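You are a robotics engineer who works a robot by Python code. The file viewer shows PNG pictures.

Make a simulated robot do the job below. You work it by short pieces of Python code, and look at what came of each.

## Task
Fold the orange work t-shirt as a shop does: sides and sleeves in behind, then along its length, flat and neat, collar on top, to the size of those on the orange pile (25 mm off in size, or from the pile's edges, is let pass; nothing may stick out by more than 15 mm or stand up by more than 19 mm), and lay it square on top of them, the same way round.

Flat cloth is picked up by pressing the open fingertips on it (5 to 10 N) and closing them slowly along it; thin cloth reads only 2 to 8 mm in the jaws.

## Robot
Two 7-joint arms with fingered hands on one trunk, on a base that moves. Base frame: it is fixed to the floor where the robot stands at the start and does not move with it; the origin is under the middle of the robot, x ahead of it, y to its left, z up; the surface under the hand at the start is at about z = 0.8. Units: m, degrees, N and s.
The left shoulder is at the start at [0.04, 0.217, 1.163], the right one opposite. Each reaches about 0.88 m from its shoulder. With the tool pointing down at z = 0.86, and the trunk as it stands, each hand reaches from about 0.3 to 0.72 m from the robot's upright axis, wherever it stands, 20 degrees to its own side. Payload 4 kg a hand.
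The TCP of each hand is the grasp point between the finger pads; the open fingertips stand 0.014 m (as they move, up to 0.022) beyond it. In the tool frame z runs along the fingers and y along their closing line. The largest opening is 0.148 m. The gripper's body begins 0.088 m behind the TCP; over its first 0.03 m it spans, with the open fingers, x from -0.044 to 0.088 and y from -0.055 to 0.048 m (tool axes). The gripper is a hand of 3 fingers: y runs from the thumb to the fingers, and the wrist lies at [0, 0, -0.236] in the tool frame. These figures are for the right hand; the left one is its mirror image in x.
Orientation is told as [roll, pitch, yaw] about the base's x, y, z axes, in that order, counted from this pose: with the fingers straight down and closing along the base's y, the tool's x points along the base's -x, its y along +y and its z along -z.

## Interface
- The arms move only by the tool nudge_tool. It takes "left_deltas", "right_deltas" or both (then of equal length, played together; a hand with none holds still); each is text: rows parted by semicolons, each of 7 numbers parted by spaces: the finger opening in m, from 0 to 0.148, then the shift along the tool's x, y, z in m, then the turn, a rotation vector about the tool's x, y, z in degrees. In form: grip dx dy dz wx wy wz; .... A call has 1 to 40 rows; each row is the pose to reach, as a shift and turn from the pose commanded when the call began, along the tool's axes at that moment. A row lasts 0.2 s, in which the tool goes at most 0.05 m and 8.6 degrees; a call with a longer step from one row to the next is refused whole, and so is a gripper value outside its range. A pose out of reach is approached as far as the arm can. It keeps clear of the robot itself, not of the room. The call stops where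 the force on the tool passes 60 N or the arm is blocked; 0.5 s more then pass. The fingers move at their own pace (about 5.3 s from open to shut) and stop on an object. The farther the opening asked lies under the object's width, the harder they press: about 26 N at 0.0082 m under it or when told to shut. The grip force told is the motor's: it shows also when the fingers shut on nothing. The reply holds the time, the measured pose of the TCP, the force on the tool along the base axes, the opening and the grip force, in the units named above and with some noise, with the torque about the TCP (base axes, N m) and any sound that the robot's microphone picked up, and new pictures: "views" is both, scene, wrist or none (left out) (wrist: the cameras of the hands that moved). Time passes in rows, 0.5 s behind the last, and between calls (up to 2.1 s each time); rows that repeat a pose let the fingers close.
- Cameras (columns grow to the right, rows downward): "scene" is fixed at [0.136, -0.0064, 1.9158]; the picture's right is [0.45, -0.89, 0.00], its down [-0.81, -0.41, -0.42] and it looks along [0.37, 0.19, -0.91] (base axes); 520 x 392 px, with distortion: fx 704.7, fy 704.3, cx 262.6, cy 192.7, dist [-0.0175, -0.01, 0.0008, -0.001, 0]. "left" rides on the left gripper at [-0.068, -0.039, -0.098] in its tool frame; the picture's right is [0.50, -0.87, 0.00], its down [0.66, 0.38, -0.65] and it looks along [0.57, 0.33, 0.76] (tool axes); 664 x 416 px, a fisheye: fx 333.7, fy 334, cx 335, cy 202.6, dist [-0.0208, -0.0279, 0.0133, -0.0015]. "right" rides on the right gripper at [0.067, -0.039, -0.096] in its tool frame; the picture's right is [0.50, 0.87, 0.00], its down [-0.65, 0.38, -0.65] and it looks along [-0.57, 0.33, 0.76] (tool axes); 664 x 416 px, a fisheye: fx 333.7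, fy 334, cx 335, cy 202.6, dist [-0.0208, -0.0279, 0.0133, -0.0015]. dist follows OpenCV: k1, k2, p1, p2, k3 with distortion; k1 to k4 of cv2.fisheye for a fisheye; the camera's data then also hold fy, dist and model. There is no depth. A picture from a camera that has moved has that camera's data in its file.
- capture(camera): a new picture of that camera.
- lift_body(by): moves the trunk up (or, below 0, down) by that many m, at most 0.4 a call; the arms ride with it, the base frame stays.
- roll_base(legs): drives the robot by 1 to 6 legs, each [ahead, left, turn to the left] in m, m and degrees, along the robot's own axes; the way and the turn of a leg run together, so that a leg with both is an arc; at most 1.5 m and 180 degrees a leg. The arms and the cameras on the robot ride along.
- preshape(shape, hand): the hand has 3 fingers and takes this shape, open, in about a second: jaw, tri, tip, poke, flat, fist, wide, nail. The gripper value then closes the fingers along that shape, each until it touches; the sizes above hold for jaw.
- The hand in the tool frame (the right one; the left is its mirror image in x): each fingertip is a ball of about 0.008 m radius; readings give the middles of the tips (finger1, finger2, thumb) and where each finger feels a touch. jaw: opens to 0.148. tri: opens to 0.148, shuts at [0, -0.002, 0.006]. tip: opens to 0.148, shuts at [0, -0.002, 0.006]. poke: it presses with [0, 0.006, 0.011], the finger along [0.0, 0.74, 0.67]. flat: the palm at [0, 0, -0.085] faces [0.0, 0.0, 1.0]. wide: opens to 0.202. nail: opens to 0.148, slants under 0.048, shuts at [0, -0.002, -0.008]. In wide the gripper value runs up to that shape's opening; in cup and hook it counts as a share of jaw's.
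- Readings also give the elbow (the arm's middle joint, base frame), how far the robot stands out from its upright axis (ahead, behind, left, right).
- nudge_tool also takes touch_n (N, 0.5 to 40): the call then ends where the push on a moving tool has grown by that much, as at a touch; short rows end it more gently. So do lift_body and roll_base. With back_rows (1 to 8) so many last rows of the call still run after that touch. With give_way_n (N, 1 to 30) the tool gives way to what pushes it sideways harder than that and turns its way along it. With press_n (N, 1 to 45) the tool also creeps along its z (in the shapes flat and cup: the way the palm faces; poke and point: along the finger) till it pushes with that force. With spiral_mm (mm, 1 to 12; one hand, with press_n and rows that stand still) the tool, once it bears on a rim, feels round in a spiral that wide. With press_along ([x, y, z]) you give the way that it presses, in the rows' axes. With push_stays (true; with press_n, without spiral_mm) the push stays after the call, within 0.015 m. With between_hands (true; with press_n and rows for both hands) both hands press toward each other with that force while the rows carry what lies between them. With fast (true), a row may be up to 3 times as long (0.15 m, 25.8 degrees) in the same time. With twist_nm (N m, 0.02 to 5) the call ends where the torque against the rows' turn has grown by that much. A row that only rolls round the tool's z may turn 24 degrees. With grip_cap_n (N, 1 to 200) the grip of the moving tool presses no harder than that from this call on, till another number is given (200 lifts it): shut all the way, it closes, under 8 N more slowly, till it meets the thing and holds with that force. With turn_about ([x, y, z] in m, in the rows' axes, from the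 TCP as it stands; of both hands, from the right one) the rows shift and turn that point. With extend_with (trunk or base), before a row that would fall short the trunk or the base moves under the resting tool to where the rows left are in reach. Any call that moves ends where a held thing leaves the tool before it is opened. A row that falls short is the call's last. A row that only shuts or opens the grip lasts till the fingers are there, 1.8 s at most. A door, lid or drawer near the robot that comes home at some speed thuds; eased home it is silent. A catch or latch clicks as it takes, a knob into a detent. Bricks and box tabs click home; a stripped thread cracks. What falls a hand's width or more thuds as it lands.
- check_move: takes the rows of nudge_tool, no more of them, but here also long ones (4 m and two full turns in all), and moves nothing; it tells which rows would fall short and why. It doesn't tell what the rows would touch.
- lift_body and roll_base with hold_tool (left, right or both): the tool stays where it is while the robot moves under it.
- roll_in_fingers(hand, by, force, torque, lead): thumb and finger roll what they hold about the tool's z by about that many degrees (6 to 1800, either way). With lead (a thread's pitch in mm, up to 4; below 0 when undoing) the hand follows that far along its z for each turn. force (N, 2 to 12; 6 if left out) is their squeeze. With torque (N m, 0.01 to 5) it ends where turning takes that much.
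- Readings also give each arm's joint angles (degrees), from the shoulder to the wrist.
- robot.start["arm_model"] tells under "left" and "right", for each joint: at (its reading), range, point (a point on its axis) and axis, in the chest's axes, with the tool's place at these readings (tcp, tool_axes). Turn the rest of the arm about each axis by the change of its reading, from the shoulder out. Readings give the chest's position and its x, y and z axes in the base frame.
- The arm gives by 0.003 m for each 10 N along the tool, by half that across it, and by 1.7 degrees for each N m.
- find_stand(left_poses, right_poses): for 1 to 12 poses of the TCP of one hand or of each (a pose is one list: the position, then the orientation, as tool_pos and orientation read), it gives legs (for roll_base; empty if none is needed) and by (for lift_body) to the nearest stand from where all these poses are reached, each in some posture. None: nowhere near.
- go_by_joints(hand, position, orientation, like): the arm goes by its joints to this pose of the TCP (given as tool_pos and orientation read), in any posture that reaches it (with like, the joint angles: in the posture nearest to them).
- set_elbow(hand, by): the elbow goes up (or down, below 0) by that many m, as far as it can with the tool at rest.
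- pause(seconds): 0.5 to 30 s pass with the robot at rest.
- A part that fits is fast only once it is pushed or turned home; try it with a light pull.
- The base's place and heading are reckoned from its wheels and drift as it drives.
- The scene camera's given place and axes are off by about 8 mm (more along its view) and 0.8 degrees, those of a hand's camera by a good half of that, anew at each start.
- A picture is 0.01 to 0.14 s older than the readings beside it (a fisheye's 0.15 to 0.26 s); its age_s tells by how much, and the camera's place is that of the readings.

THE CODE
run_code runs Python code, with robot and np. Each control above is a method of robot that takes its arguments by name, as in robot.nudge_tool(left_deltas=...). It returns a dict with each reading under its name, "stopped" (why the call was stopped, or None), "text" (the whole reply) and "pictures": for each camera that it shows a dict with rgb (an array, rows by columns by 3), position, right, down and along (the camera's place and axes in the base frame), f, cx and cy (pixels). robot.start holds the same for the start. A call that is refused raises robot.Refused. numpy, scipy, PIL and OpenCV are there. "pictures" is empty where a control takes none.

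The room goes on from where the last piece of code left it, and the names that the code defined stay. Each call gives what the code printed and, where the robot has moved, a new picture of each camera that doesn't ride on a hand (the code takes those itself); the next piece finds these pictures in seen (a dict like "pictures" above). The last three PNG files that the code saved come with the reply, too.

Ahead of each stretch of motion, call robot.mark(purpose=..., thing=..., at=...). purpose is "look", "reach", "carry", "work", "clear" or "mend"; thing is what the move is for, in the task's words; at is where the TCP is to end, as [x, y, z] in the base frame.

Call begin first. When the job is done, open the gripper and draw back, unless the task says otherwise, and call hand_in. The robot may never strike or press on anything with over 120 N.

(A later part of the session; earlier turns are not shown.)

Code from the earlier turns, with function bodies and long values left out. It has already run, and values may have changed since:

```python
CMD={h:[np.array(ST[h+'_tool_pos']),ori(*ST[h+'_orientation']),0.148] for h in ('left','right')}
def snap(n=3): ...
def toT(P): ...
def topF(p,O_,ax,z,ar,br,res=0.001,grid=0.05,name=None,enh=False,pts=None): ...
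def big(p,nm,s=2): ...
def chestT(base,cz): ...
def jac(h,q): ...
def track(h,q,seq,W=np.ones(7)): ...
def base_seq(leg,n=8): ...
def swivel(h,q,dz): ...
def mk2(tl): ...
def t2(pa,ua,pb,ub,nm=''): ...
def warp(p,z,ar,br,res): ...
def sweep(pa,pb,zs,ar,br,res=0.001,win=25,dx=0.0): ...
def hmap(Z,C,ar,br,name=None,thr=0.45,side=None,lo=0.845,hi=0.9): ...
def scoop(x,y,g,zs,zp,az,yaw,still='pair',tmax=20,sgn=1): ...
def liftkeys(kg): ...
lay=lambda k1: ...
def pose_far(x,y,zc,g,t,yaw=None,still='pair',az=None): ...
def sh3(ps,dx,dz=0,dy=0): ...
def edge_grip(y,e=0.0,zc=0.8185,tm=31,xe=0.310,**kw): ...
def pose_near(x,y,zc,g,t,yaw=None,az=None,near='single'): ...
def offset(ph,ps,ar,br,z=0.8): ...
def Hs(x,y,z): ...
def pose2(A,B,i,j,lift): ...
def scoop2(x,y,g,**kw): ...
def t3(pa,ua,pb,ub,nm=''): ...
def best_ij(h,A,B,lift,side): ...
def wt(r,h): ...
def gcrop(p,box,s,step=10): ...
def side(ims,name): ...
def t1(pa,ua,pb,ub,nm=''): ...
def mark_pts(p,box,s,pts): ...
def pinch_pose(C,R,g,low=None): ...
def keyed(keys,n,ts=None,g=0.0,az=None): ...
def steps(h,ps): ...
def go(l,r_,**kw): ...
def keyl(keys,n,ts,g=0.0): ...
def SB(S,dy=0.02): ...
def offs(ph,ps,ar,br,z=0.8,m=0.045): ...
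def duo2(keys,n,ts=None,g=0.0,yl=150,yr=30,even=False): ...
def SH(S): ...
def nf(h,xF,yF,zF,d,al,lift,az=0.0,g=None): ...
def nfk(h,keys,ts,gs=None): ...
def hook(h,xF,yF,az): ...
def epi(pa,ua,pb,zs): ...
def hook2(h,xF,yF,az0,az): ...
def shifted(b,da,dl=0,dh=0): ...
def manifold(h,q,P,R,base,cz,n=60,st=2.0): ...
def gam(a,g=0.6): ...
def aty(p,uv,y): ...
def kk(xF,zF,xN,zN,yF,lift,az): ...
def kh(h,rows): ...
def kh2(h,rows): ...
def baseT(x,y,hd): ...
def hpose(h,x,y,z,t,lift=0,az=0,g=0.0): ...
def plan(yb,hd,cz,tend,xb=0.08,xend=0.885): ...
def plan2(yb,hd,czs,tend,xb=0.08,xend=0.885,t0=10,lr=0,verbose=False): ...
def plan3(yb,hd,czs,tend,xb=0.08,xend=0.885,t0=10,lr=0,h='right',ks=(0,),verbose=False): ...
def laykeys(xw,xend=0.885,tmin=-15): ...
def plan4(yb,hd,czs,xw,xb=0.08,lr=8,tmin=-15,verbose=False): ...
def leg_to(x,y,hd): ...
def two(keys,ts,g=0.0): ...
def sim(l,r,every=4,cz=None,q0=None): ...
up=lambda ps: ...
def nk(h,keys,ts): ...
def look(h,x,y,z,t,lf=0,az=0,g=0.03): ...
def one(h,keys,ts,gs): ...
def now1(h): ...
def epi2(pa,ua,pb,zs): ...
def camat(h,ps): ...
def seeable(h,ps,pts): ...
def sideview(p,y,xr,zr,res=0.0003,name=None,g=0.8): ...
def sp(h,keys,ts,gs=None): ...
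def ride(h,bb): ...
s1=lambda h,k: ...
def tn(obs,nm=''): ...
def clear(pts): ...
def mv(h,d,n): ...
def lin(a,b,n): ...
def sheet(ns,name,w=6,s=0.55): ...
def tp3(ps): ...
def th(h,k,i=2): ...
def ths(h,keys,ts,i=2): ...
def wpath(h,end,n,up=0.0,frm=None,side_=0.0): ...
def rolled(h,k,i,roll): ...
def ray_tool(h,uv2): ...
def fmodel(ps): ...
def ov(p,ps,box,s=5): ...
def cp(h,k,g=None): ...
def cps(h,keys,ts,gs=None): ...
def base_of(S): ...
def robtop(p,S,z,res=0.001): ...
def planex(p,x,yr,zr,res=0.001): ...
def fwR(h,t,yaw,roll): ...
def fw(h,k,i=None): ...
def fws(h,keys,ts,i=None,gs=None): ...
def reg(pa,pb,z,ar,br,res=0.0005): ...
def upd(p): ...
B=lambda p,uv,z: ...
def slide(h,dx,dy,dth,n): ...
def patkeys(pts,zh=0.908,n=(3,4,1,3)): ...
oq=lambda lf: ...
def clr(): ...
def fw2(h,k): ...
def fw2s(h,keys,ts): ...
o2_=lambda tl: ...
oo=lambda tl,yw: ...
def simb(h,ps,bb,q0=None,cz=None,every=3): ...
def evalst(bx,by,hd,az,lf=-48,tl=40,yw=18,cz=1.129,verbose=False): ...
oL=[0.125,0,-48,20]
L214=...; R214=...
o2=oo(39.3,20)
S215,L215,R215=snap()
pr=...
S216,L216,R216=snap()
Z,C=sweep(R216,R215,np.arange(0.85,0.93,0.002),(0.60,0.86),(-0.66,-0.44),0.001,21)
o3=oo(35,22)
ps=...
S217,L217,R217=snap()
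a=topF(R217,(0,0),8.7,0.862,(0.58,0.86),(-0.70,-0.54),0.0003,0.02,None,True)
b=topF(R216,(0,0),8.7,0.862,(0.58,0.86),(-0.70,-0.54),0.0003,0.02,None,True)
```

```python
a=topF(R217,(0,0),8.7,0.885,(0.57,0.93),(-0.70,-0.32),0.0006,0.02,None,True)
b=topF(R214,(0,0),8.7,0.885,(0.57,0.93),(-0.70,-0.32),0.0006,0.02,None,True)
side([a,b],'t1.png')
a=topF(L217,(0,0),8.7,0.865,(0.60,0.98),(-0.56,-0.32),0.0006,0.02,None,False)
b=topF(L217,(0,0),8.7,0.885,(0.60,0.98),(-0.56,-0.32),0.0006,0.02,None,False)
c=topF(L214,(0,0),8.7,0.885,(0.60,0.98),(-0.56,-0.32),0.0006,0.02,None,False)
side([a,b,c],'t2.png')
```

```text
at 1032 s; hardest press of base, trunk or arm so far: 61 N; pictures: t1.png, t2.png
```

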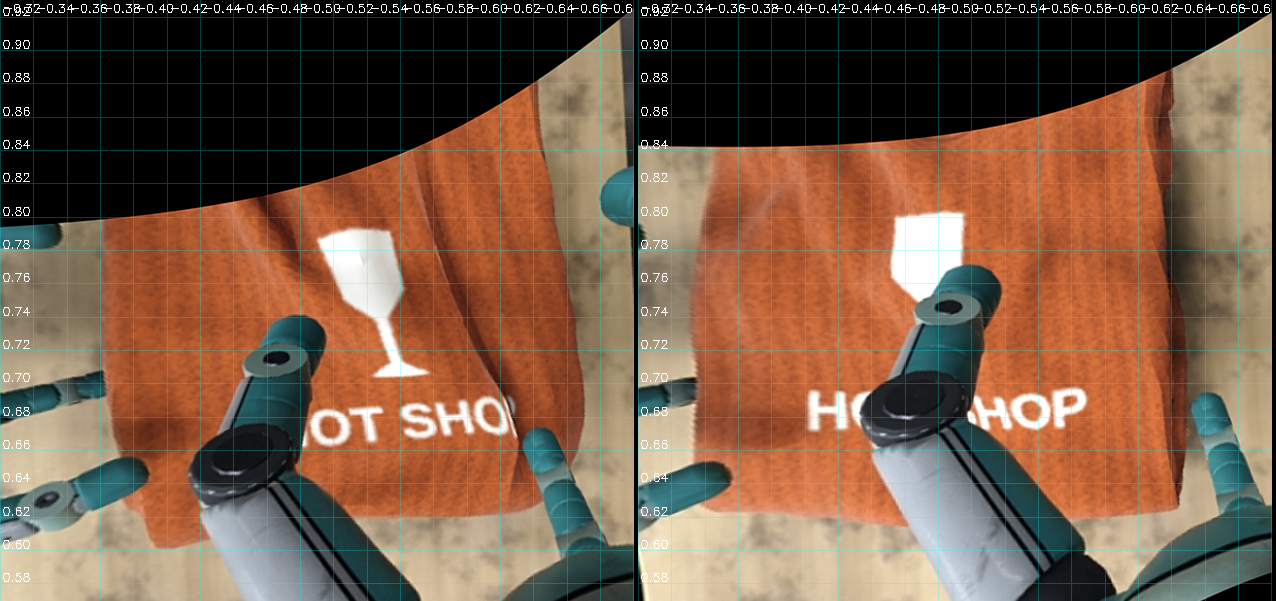

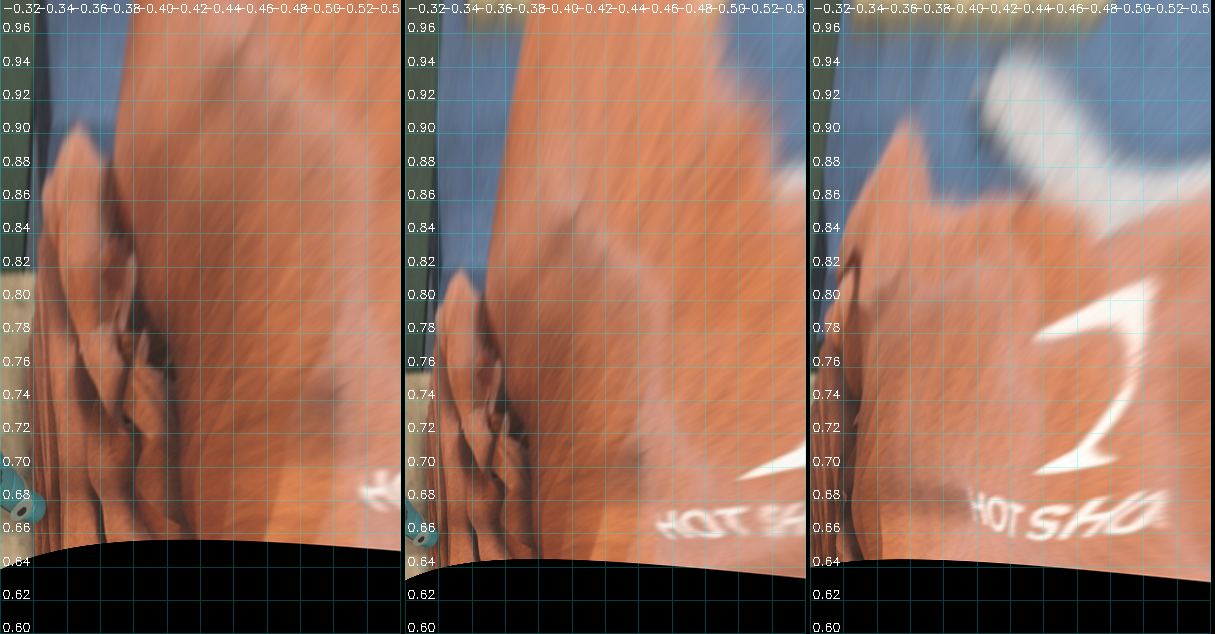

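```python
pl=ths('left',[[0.695,-0.348,0.8435]+oL,[0.692,-0.336,0.868]+oL,[0.682,-0.365,0.915]+oL,[0.672,-0.442,0.914]+oL,[0.672,-0.447,0.881]+oL,[0.672,-0.447,0.881]+oL,[0.680,-0.400,0.881]+oL],[0,2,5,9,13,14,23])
pr=fws('right',[[0.672,-0.640,0.912]+o3,[0.668,-0.620,0.918]+o3,[0.666,-0.616,0.914]+o3,[0.666,-0.616,0.884]+o3,[0.666,-0.616,0.884]+o3,[0.667,-0.571,0.884]+o3],[0,5,9,13,14,23],1)
sim(pl,pr,3)
print(min(np.linalg.norm(a-b) for l_,r_ in zip(pl,pr) for a in tp3(l_) for b in tp3(r_)))
robot.mark(purpose='mend',thing='orange t-shirt (draw the top panel back)',at=[round(float(v),3) for v in pl[-1][0]])
r=go(pl,pr); print(clr())
S218,L218,R218=snap(); big(R218,'r',2); big(L218,'l',2)
print(toT(np.array(R218['position'])).round(3),toT(np.array(L218['position'])).round(3))
a=topF(R218,(0,0),8.7,0.885,(0.57,0.93),(-0.70,-0.32),0.0006,0.02,None,True)
b=topF(R214,(0,0),8.7,0.885,(0.57,0.93),(-0.70,-0.32),0.0006,0.02,None,True)
side([a,b],'t1.png')
```

```text
left j4min 41.0 err 0.0 margin 27.0 j 2 clear 0.488 end [ 81.  11. -74.  46. -97.  61. 128.]
right j4min 34.0 err 0.0 margin 32.0 j 4 clear 0.13 end [  93.   18. -101.   46.  -94.   58.  -83.]
[0.13, 0.131, 0.131, 0.13, 0.13, 0.131, 0.137, 0.149]
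0.04954545582562282
t 1037.9 stopped None
left [0.7507, -0.3304, 0.9391] [48.0, 0.0, -151.3] F [-2.0, 0.1, -0.3] gap 0.128 gf 0.0 q [81.6, 12.6, -74.9, 50.8, -98.1, 60.3, 132.3]
   tips [[-0.0616, 0.0361, 0.007], [0.062, 0.0359, 0.0065], [0.0001, -0.0717, 0.0059]] elbow [0.422, -0.032, 1.085]
right [0.7902, -0.4336, 0.9294] [-18.5, 30.2, 177.5] F [-1.0, -0.6, 0.2] gap 0.1254 gf 0.0 q [93.6, 19.1, -100.9, 48.6, -94.6, 58.2, -80.8]
   tips [[0.0607, 0.0352, 0.0059], [-0.0616, 0.0365, 0.0054], [-0.0001, -0.0702, 0.0059]] elbow [0.41, -0.608, 1.147]
base [0.02, -0.2978, -0.5] chest [0.0252, -0.2957, 1.1293]
   left joints allow a turn about the tool's z of [300.0, -40.0]
   right joints allow a turn about the tool's z of [250.0, -90.0]
   hardest press of base, trunk or arm so far 61 N
   stops so far 1
0.147
[ 0.723 -0.543  1.054] [ 0.595 -0.37   0.975]
at 1038 s; hardest press of base, trunk or arm so far: 61 N; pictures: scene, r.png, l.png, t1.png
```

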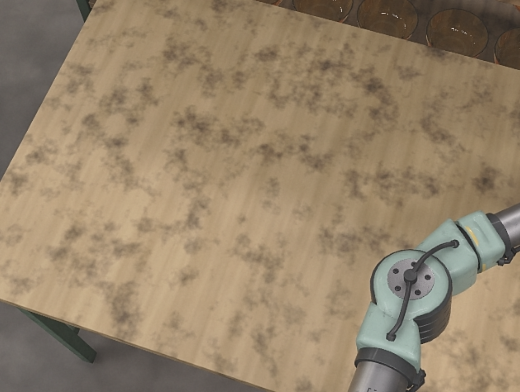

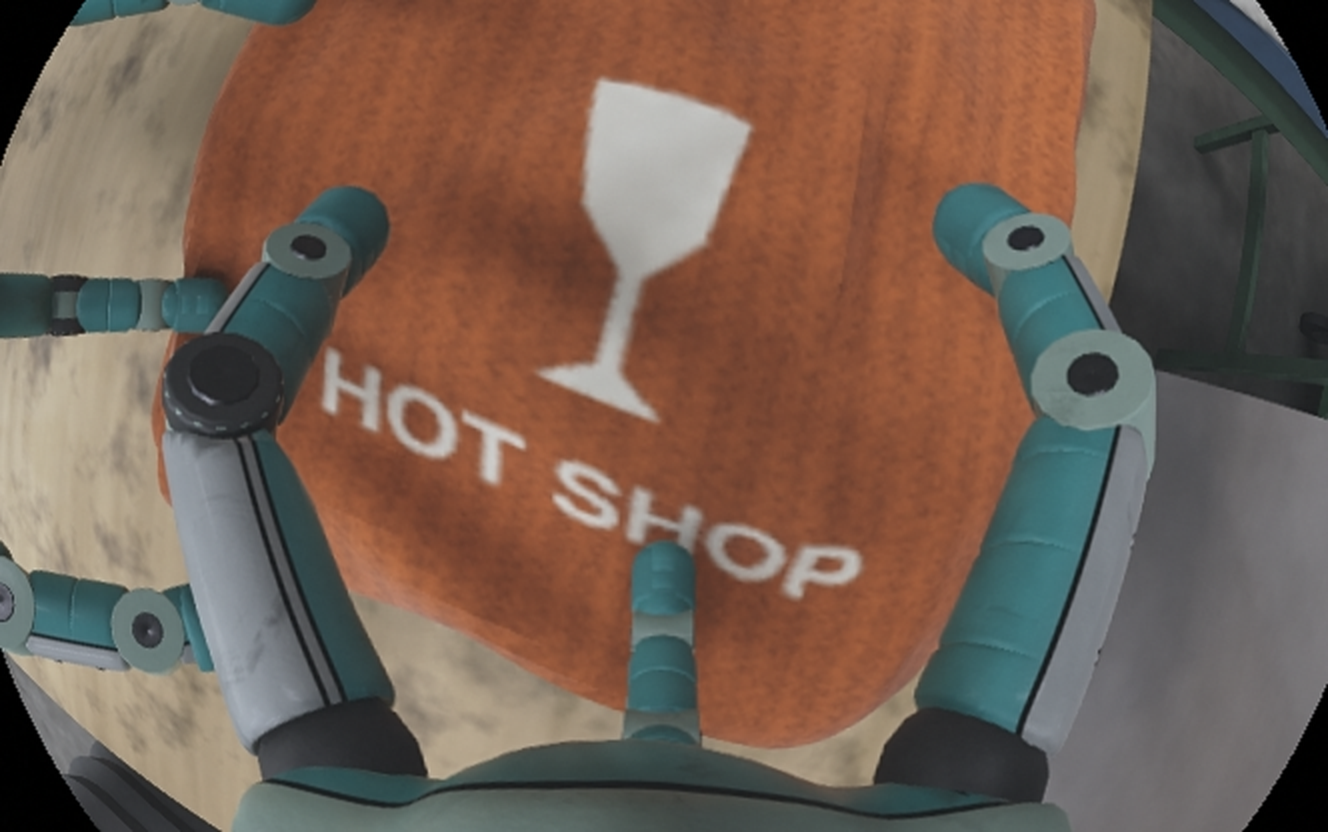

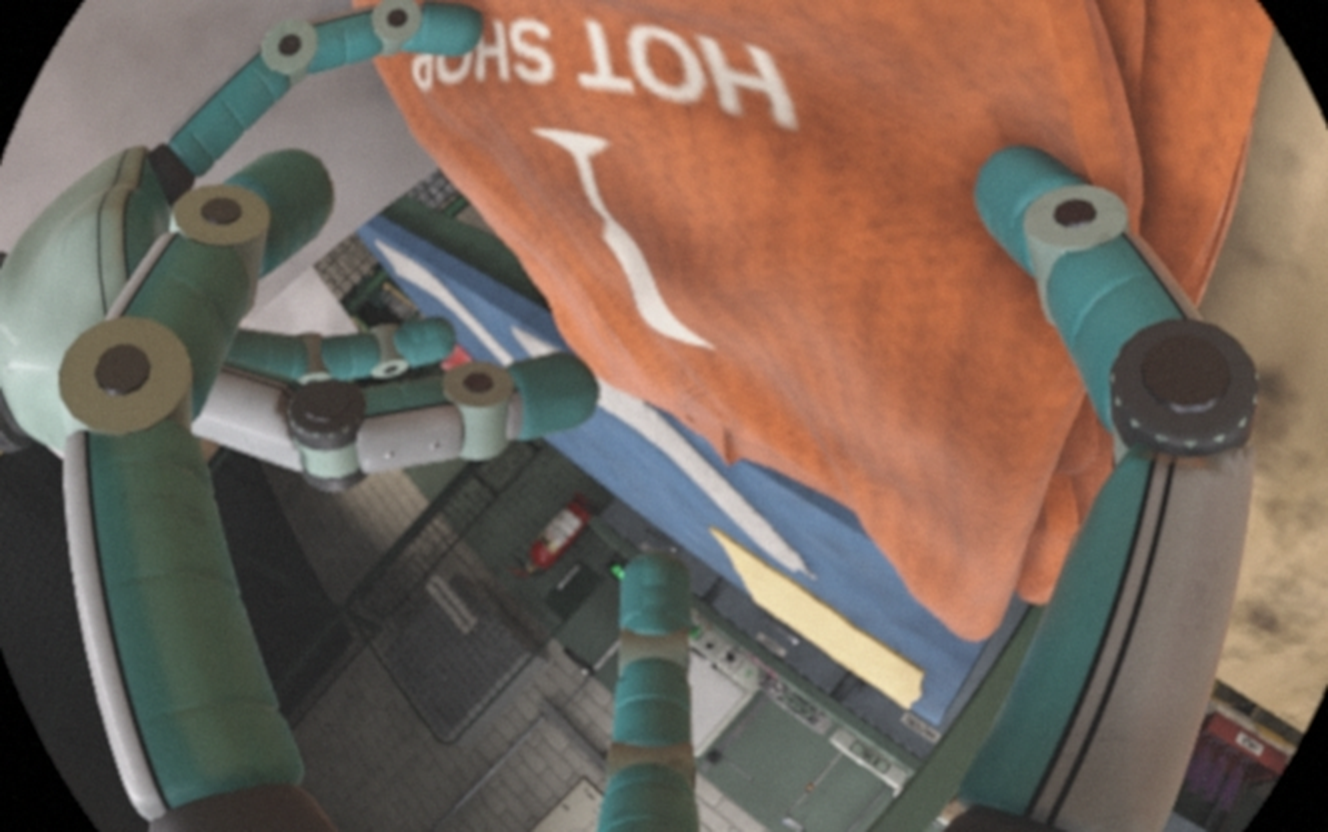

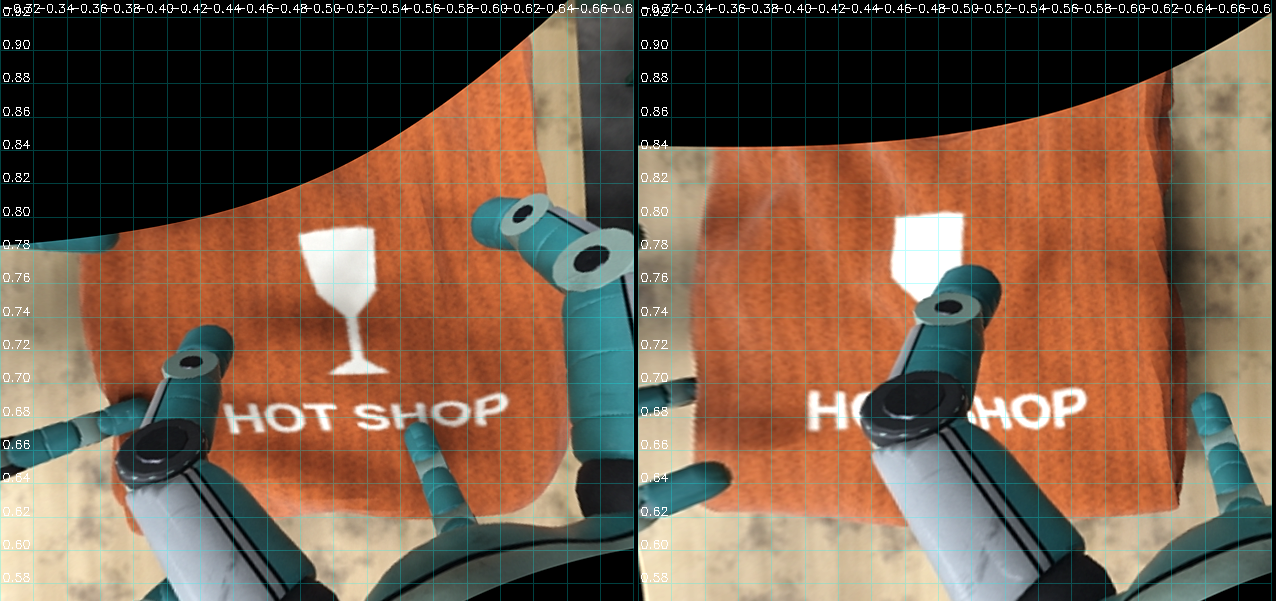

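```python
tn([(R218,(330,352)),(L218,(795,127))],'H top-left')
tn([(R218,(326,410)),(L218,(775,50))],'H bottom-left')
tn([(R218,(487,482)),(L218,(597,22))],'T bottom')
tn([(R218,(537,372)),(L218,(608,143))],'glass foot left')
tn([(R218,(660,422)),(L218,(533,130))],'glass foot right')
tn([(R218,(598,80)),(L218,(714,349))],'glass top left')
tn([(R218,(860,565)),(L218,(414,78))],'P right')
print(tp3(CMD['left']).round(3),tp3(CMD['right']).round(3))
a=topF(L218,(0,0),8.7,0.875,(0.60,0.98),(-0.56,-0.32),0.0006,0.02,None,False)
b=topF(L218,(0,0),8.7,0.858,(0.60,0.98),(-0.56,-0.32),0.0006,0.02,None,False)
side([a,b],'t2.png')
```

```text
H top-left [ 0.684 -0.451  0.876] 1.4
H bottom-left [ 0.666 -0.455  0.873] 0.2
T bottom [ 0.667 -0.513  0.871] 0.7
glass foot left [ 0.704 -0.517  0.88 ] 2.2
glass foot right [ 0.706 -0.554  0.881] 1.6
glass top left [ 0.789 -0.499  0.883] 1.5
P right [ 0.689 -0.626  0.883] 2.1
[[ 0.763 -0.447  0.961]
 [ 0.646 -0.489  0.961]
 [ 0.68  -0.4    0.881]] [[ 0.771 -0.591  0.946]
 [ 0.667 -0.571  0.884]
 [ 0.722 -0.479  0.944]]
at 1038 s; hardest press of base, trunk or arm so far: 61 N; pictures: t2.png
```

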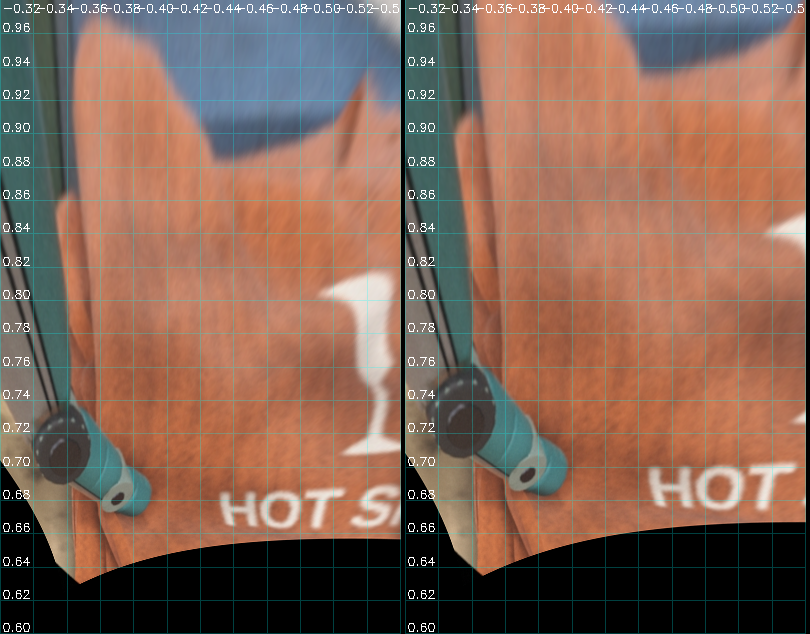

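```python
pl=ths('left',[[0.680,-0.400,0.881]+oL,[0.678,-0.408,0.893]+oL,[0.676,-0.423,0.892]+oL,[0.676,-0.425,0.8745]+oL,[0.676,-0.425,0.8745]+oL,[0.681,-0.395,0.8745]+oL],[0,2,4,7,8,16])
pr=fws('right',[[0.667,-0.571,0.884]+o3,[0.668,-0.580,0.897]+o3,[0.670,-0.604,0.896]+o3,[0.670,-0.606,0.879]+o3,[0.670,-0.606,0.879]+o3,[0.670,-0.574,0.878]+o3],[0,2,4,7,8,16],1)
sim(pl,pr,3)
print(min(np.linalg.norm(a-b) for l_,r_ in zip(pl,pr) for a in tp3(l_) for b in tp3(r_)))
robot.mark(purpose='mend',thing='orange t-shirt (draw the top panel back)',at=[round(float(v),3) for v in pl[-1][0]])
r=go(pl,pr); print(clr())
S219,L219,R219=snap(); big(R219,'r',2); big(L219,'l',2)
print(toT(np.array(R219['position'])).round(3),toT(np.array(L219['position'])).round(3))
a=topF(R219,(0,0),8.7,0.878,(0.57,0.93),(-0.70,-0.32),0.0006,0.02,None,True)
b=topF(L219,(0,0),8.7,0.865,(0.57,0.93),(-0.56,-0.32),0.0006,0.02,None,False)
side([a,b],'t1.png')
```

```text
left j4min 43.0 err 0.0 margin 30.0 j 2 clear 0.51 end [ 81.  11. -74.  46. -96.  61. 128.]
right j4min 40.0 err 0.0 margin 38.0 j 4 clear 0.139 end [  92.   17. -100.   43.  -93.   58.  -85.]
[0.153, 0.14, 0.139, 0.141, 0.146, 0.156]
0.053903007631756754
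t 1041.6 stopped None
left [0.751, -0.3267, 0.9336] [48.1, -0.2, -151.3] F [-1.7, -2.3, 2.5] gap 0.128 gf 0.1 q [81.1, 12.9, -74.8, 50.5, -97.7, 60.1, 131.5]
   tips [[-0.0616, 0.0361, 0.007], [0.062, 0.0359, 0.0065], [0.0001, -0.0717, 0.0059]] elbow [0.421, -0.0299, 1.082]
right [0.7939, -0.4368, 0.924] [-18.4, 30.2, 177.6] F [-1.3, -0.9, 0.4] gap 0.1249 gf 0.1 q [92.7, 18.4, -100.3, 46.2, -94.0, 58.3, -82.9]
   tips [[0.0607, 0.0352, 0.0059], [-0.0615, 0.0345, 0.0063], [-0.0001, -0.0702, 0.0059]] elbow [0.411, -0.603, 1.142]
base [0.02, -0.2978, -0.5] chest [0.0249, -0.2961, 1.1293]
   left joints allow a turn about the tool's z of [300.0, -40.0]
   right joints allow a turn about the tool's z of [250.0, -80.0]
   hardest press of base, trunk or arm so far 61 N
   stops so far 1
0.151
[ 0.726 -0.547  1.048] [ 0.596 -0.366  0.97 ]
at 1042 s; hardest press of base, trunk or arm so far: 61 N; pictures: scene, r.png, l.png, t1.png
```

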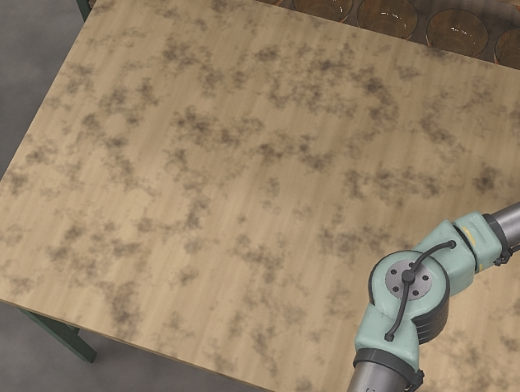

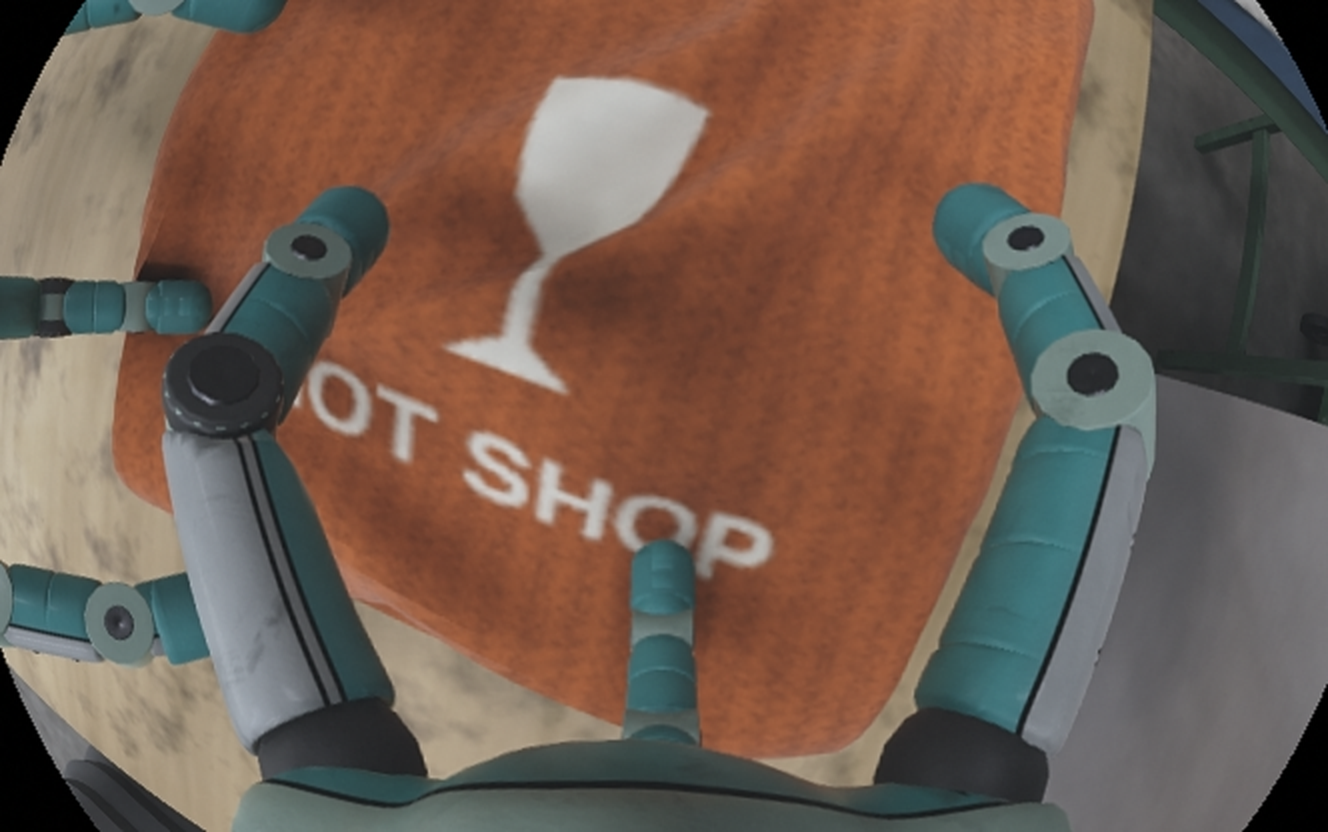

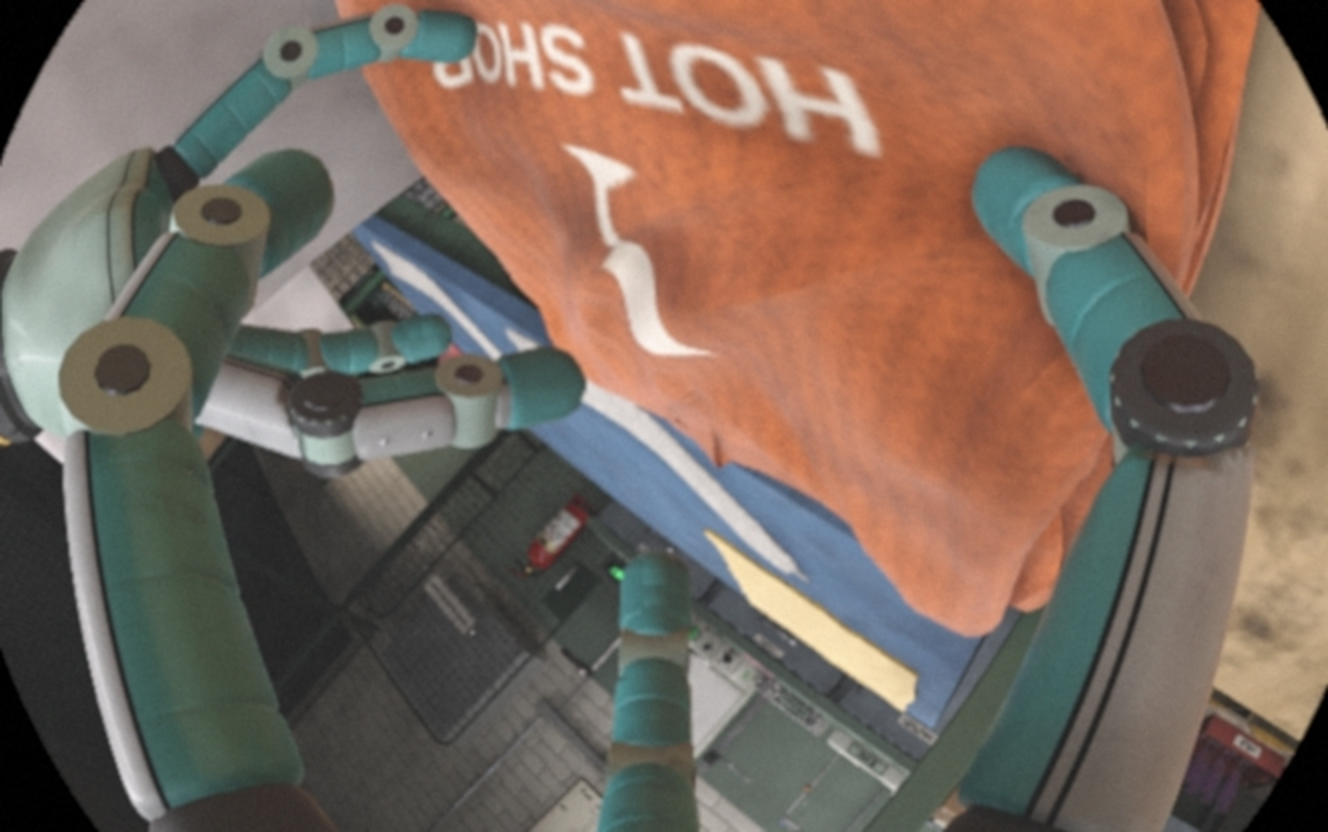

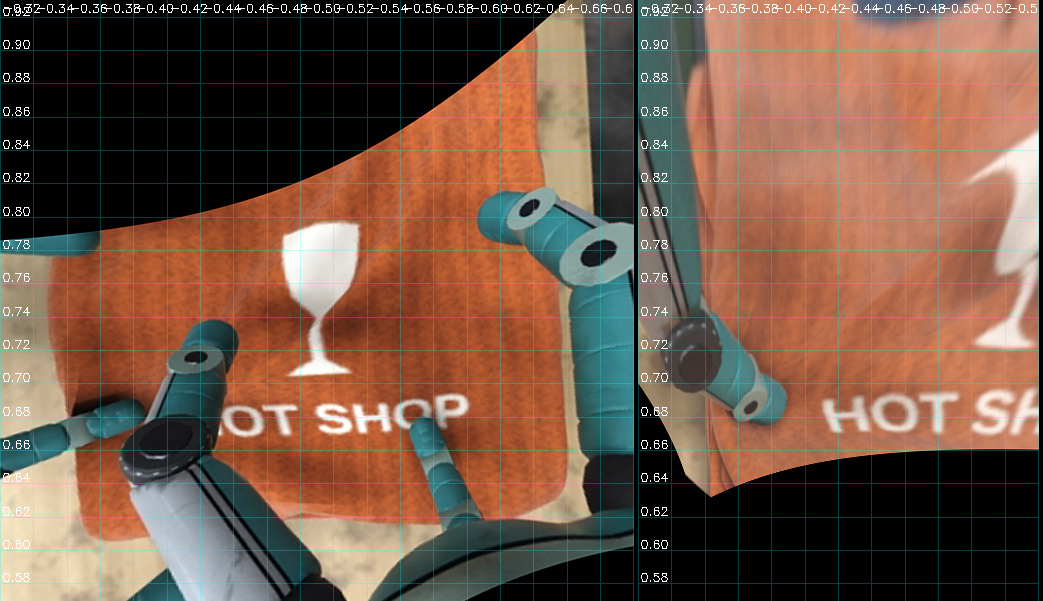

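```python
pl=ths('left',[[0.681,-0.395,0.8745]+oL,[0.681,-0.395,0.8745]+oL,[0.683,-0.385,0.8748]+oL],[0,9,16])
pr=fws('right',[[0.670,-0.574,0.878]+o3,[0.672,-0.584,0.896]+o3,[0.678,-0.620,0.897]+o3,[0.680,-0.624,0.872]+o3,[0.680,-0.624,0.872]+o3,[0.680,-0.602,0.873]+o3],[0,2,5,8,9,16],1)
sim(pl,pr,3)
robot.mark(purpose='mend',thing='orange t-shirt (draw the right edge in)',at=[round(float(v),3) for v in pr[-1][0]])
r=go(pl,pr); print(clr())
S220,L220,R220=snap(); big(R220,'r',2); big(L220,'l',2)
print(toT(np.array(R220['position'])).round(3),toT(np.array(L220['position'])).round(3))
a=topF(R220,(0,0),8.7,0.875,(0.57,0.93),(-0.70,-0.32),0.0006,0.02,None,True)
b=topF(L220,(0,0),8.7,0.865,(0.57,0.93),(-0.56,-0.32),0.0006,0.02,None,False)
side([a,b],'t1.png')
```

```text
left j4min 46.0 err 0.0 margin 34.0 j 2 clear 0.54 end [ 81.  12. -74.  47. -96.  61. 127.]
right j4min 28.0 err 0.0 margin 26.0 j 4 clear 0.145 end [ 90.  15. -98.  32. -90.  61. -96.]
[0.155, 0.146, 0.148, 0.149, 0.151, 0.156]
t 1046.5 stopped None
left [0.7512, -0.3161, 0.9338] [48.0, -0.1, -151.3] F [-2.0, -1.3, 1.5] gap 0.1285 gf 0.0 q [81.0, 14.1, -74.7, 51.0, -97.4, 60.6, 130.7]
   tips [[-0.0616, 0.0361, 0.007], [0.062, 0.0359, 0.0065], [0.0002, -0.0731, 0.0062]] elbow [0.42, -0.023, 1.081]
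right [0.8086, -0.4643, 0.9202] [-17.7, 30.2, 178.1] F [-0.5, -2.8, 4.0] gap 0.1249 gf 0.0 q [91.1, 16.1, -98.3, 35.0, -90.5, 61.3, -94.8]
   tips [[0.0607, 0.0352, 0.0059], [-0.0615, 0.0345, 0.0063], [-0.0001, -0.0702, 0.0059]] elbow [0.415, -0.589, 1.133]
base [0.02, -0.2978, -0.5] chest [0.0245, -0.296, 1.1293]
   left joints allow a turn about the tool's z of [300.0, -40.0]
   right joints allow a turn about the tool's z of [270.0, -70.0]
   hardest press of base, trunk or arm so far 61 N
   stops so far 1
0.15
[ 0.737 -0.575  1.044] [ 0.598 -0.355  0.97 ]
at 1047 s; hardest press of base, trunk or arm so far: 61 N; pictures: scene, r.png, l.png, t1.png
```

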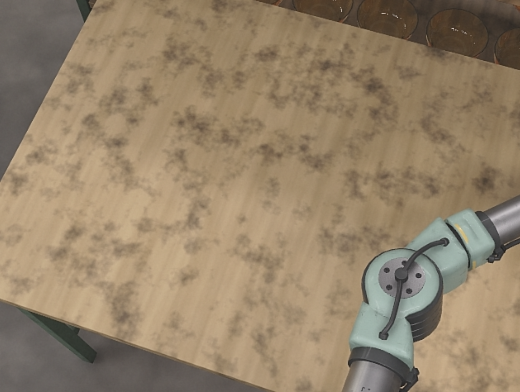

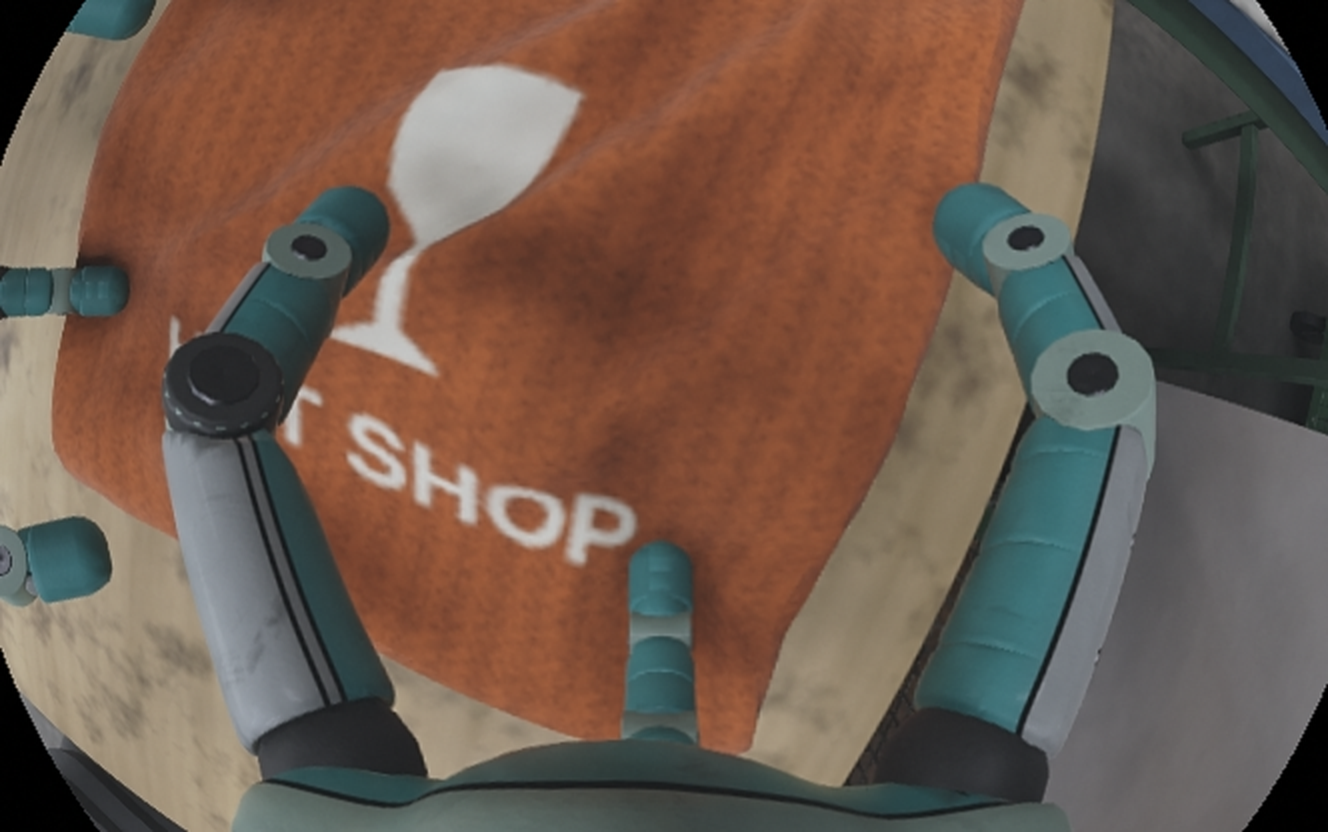

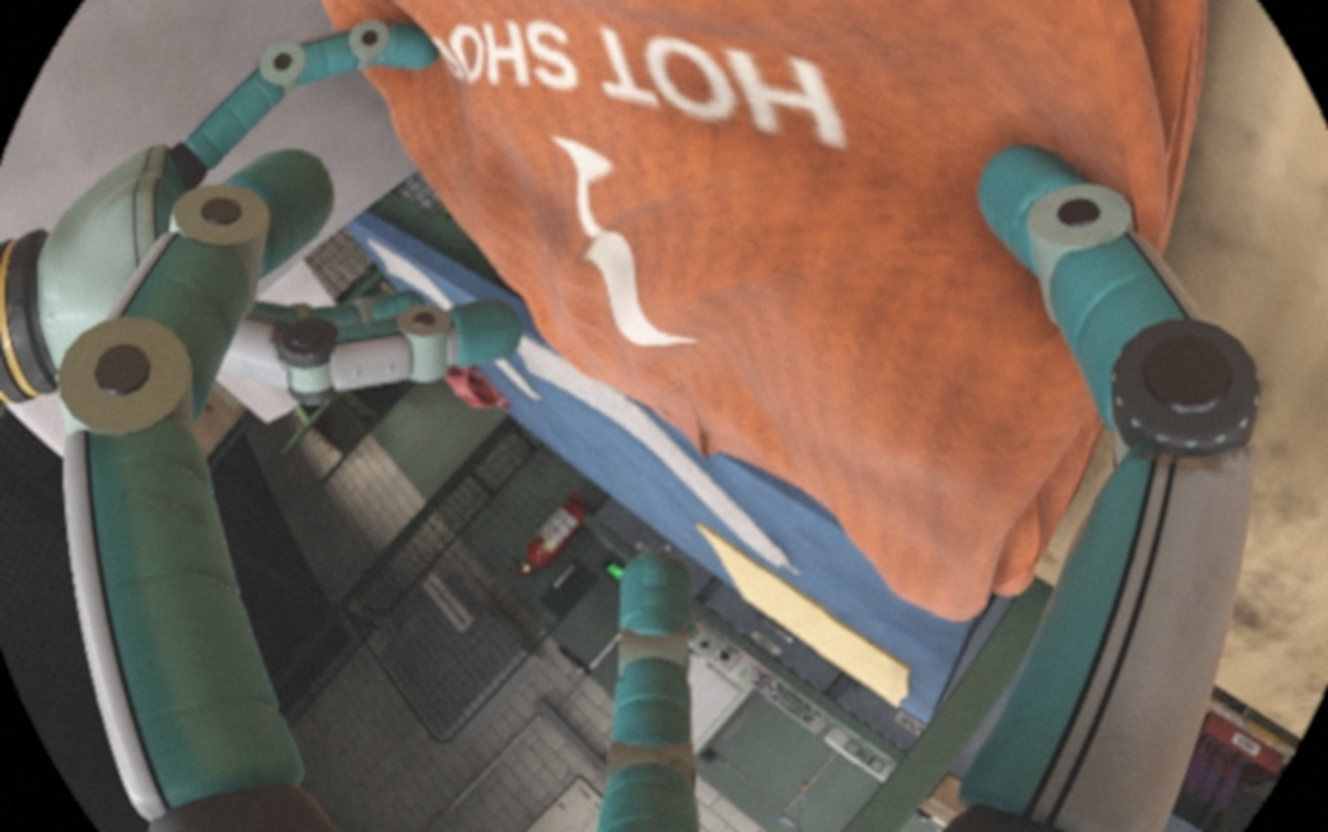

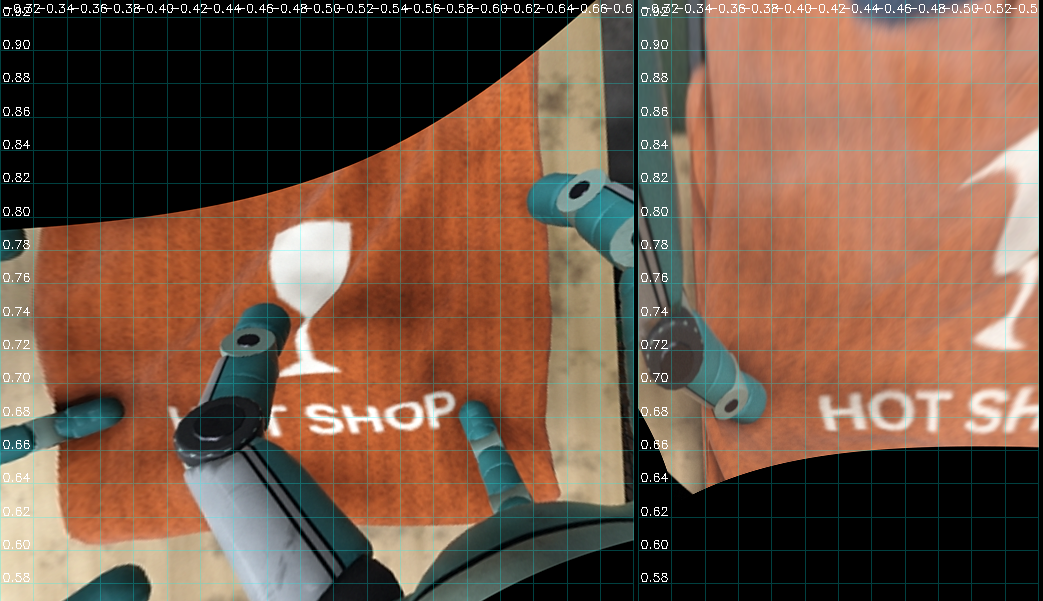

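```python
ims=[topF(p,(0,0),8.7,0.853,(0.63,0.75),(-0.41,-0.33),0.0002,0.01,None,False) for p in (L218,L219,L220)]
side([gam(np.clip((i.astype(float)-60)*1.6,0,255),1.0) for i in ims],'t1.png')
```

```text
at 1047 s; hardest press of base, trunk or arm so far: 61 N; pictures: t1.png
```

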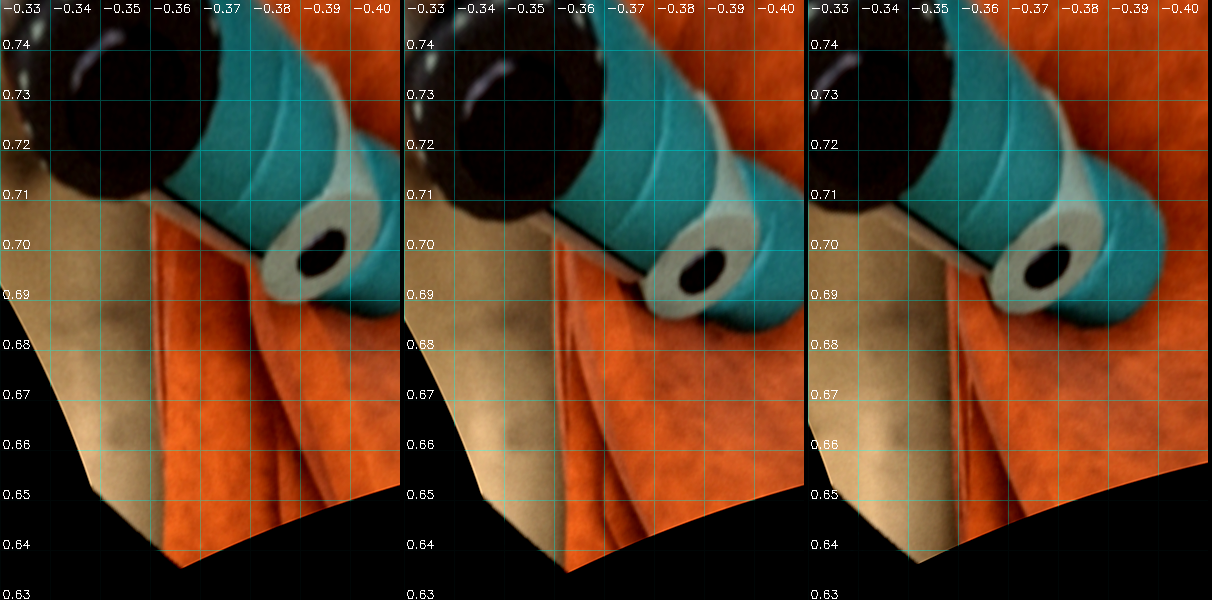

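```python
pl=ths('left',[[0.683,-0.385,0.8748]+oL,[0.678,-0.390,0.893]+oL,[0.660,-0.402,0.893]+oL,[0.658,-0.404,0.873]+oL,[0.658,-0.404,0.873]+oL,[0.660,-0.390,0.873]+oL],[0,2,4,7,8,14])
pr=fws('right',[[0.680,-0.602,0.873]+o3,[0.680,-0.602,0.873]+o3,[0.680,-0.589,0.8735]+o3],[0,8,14],1)
sim(pl,pr,3)
robot.mark(purpose='mend',thing='orange t-shirt (centre the near end on the pile)',at=[round(float(v),3) for v in pl[-1][0]])
r=go(pl,pr); print(clr())
S221,L221,R221=snap(); big(R221,'r',2); big(L221,'l',2)
print(toT(np.array(R221['position'])).round(3),toT(np.array(L221['position'])).round(3))
a=topF(R221,(0,0),8.7,0.875,(0.57,0.93),(-0.70,-0.32),0.0006,0.02,None,True)
b=topF(L221,(0,0),8.7,0.865,(0.57,0.93),(-0.56,-0.32),0.0006,0.02,None,False)
side([a,b],'t1.png')
```

```text
left j4min 48.0 err 0.0 margin 34.0 j 7 clear 0.531 end [  80.   16.  -76.   57. -100.   59.  136.]
right j4min 32.0 err 0.0 margin 30.0 j 4 clear 0.156 end [ 90.  15. -98.  34. -91.  60. -93.]
[0.156, 0.156, 0.156, 0.156, 0.16]
t 1050.8 stopped None
left [0.7291, -0.3253, 0.9327] [48.1, 0.0, -151.4] F [-1.8, -0.9, 2.8] gap 0.1274 gf 0.2 q [80.3, 17.0, -76.1, 60.7, -100.9, 58.0, 139.6]
   tips [[-0.0616, 0.0361, 0.007], [0.062, 0.0359, 0.0065], [0.0001, -0.0709, 0.006]] elbow [0.416, -0.004, 1.077]
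right [0.8062, -0.4512, 0.9199] [-17.7, 30.3, 178.1] F [-0.7, -1.8, 3.0] gap 0.1243 gf 0.1 q [91.4, 16.0, -98.9, 37.6, -91.6, 60.2, -91.2]
   tips [[0.0607, 0.0352, 0.0059], [-0.0615, 0.0345, 0.0063], [-0.0001, -0.0702, 0.0059]] elbow [0.415, -0.588, 1.134]
base [0.02, -0.2979, -0.5] chest [0.0245, -0.2959, 1.1293]
   left joints allow a turn about the tool's z of [310.0, -40.0]
   right joints allow a turn about the tool's z of [260.0, -80.0]
   hardest press of base, trunk or arm so far 61 N
   stops so far 1
0.155
[ 0.736 -0.561  1.044] [ 0.574 -0.361  0.969]
at 1052 s; hardest press of base, trunk or arm so far: 61 N; pictures: scene, r.png, l.png, t1.png
```

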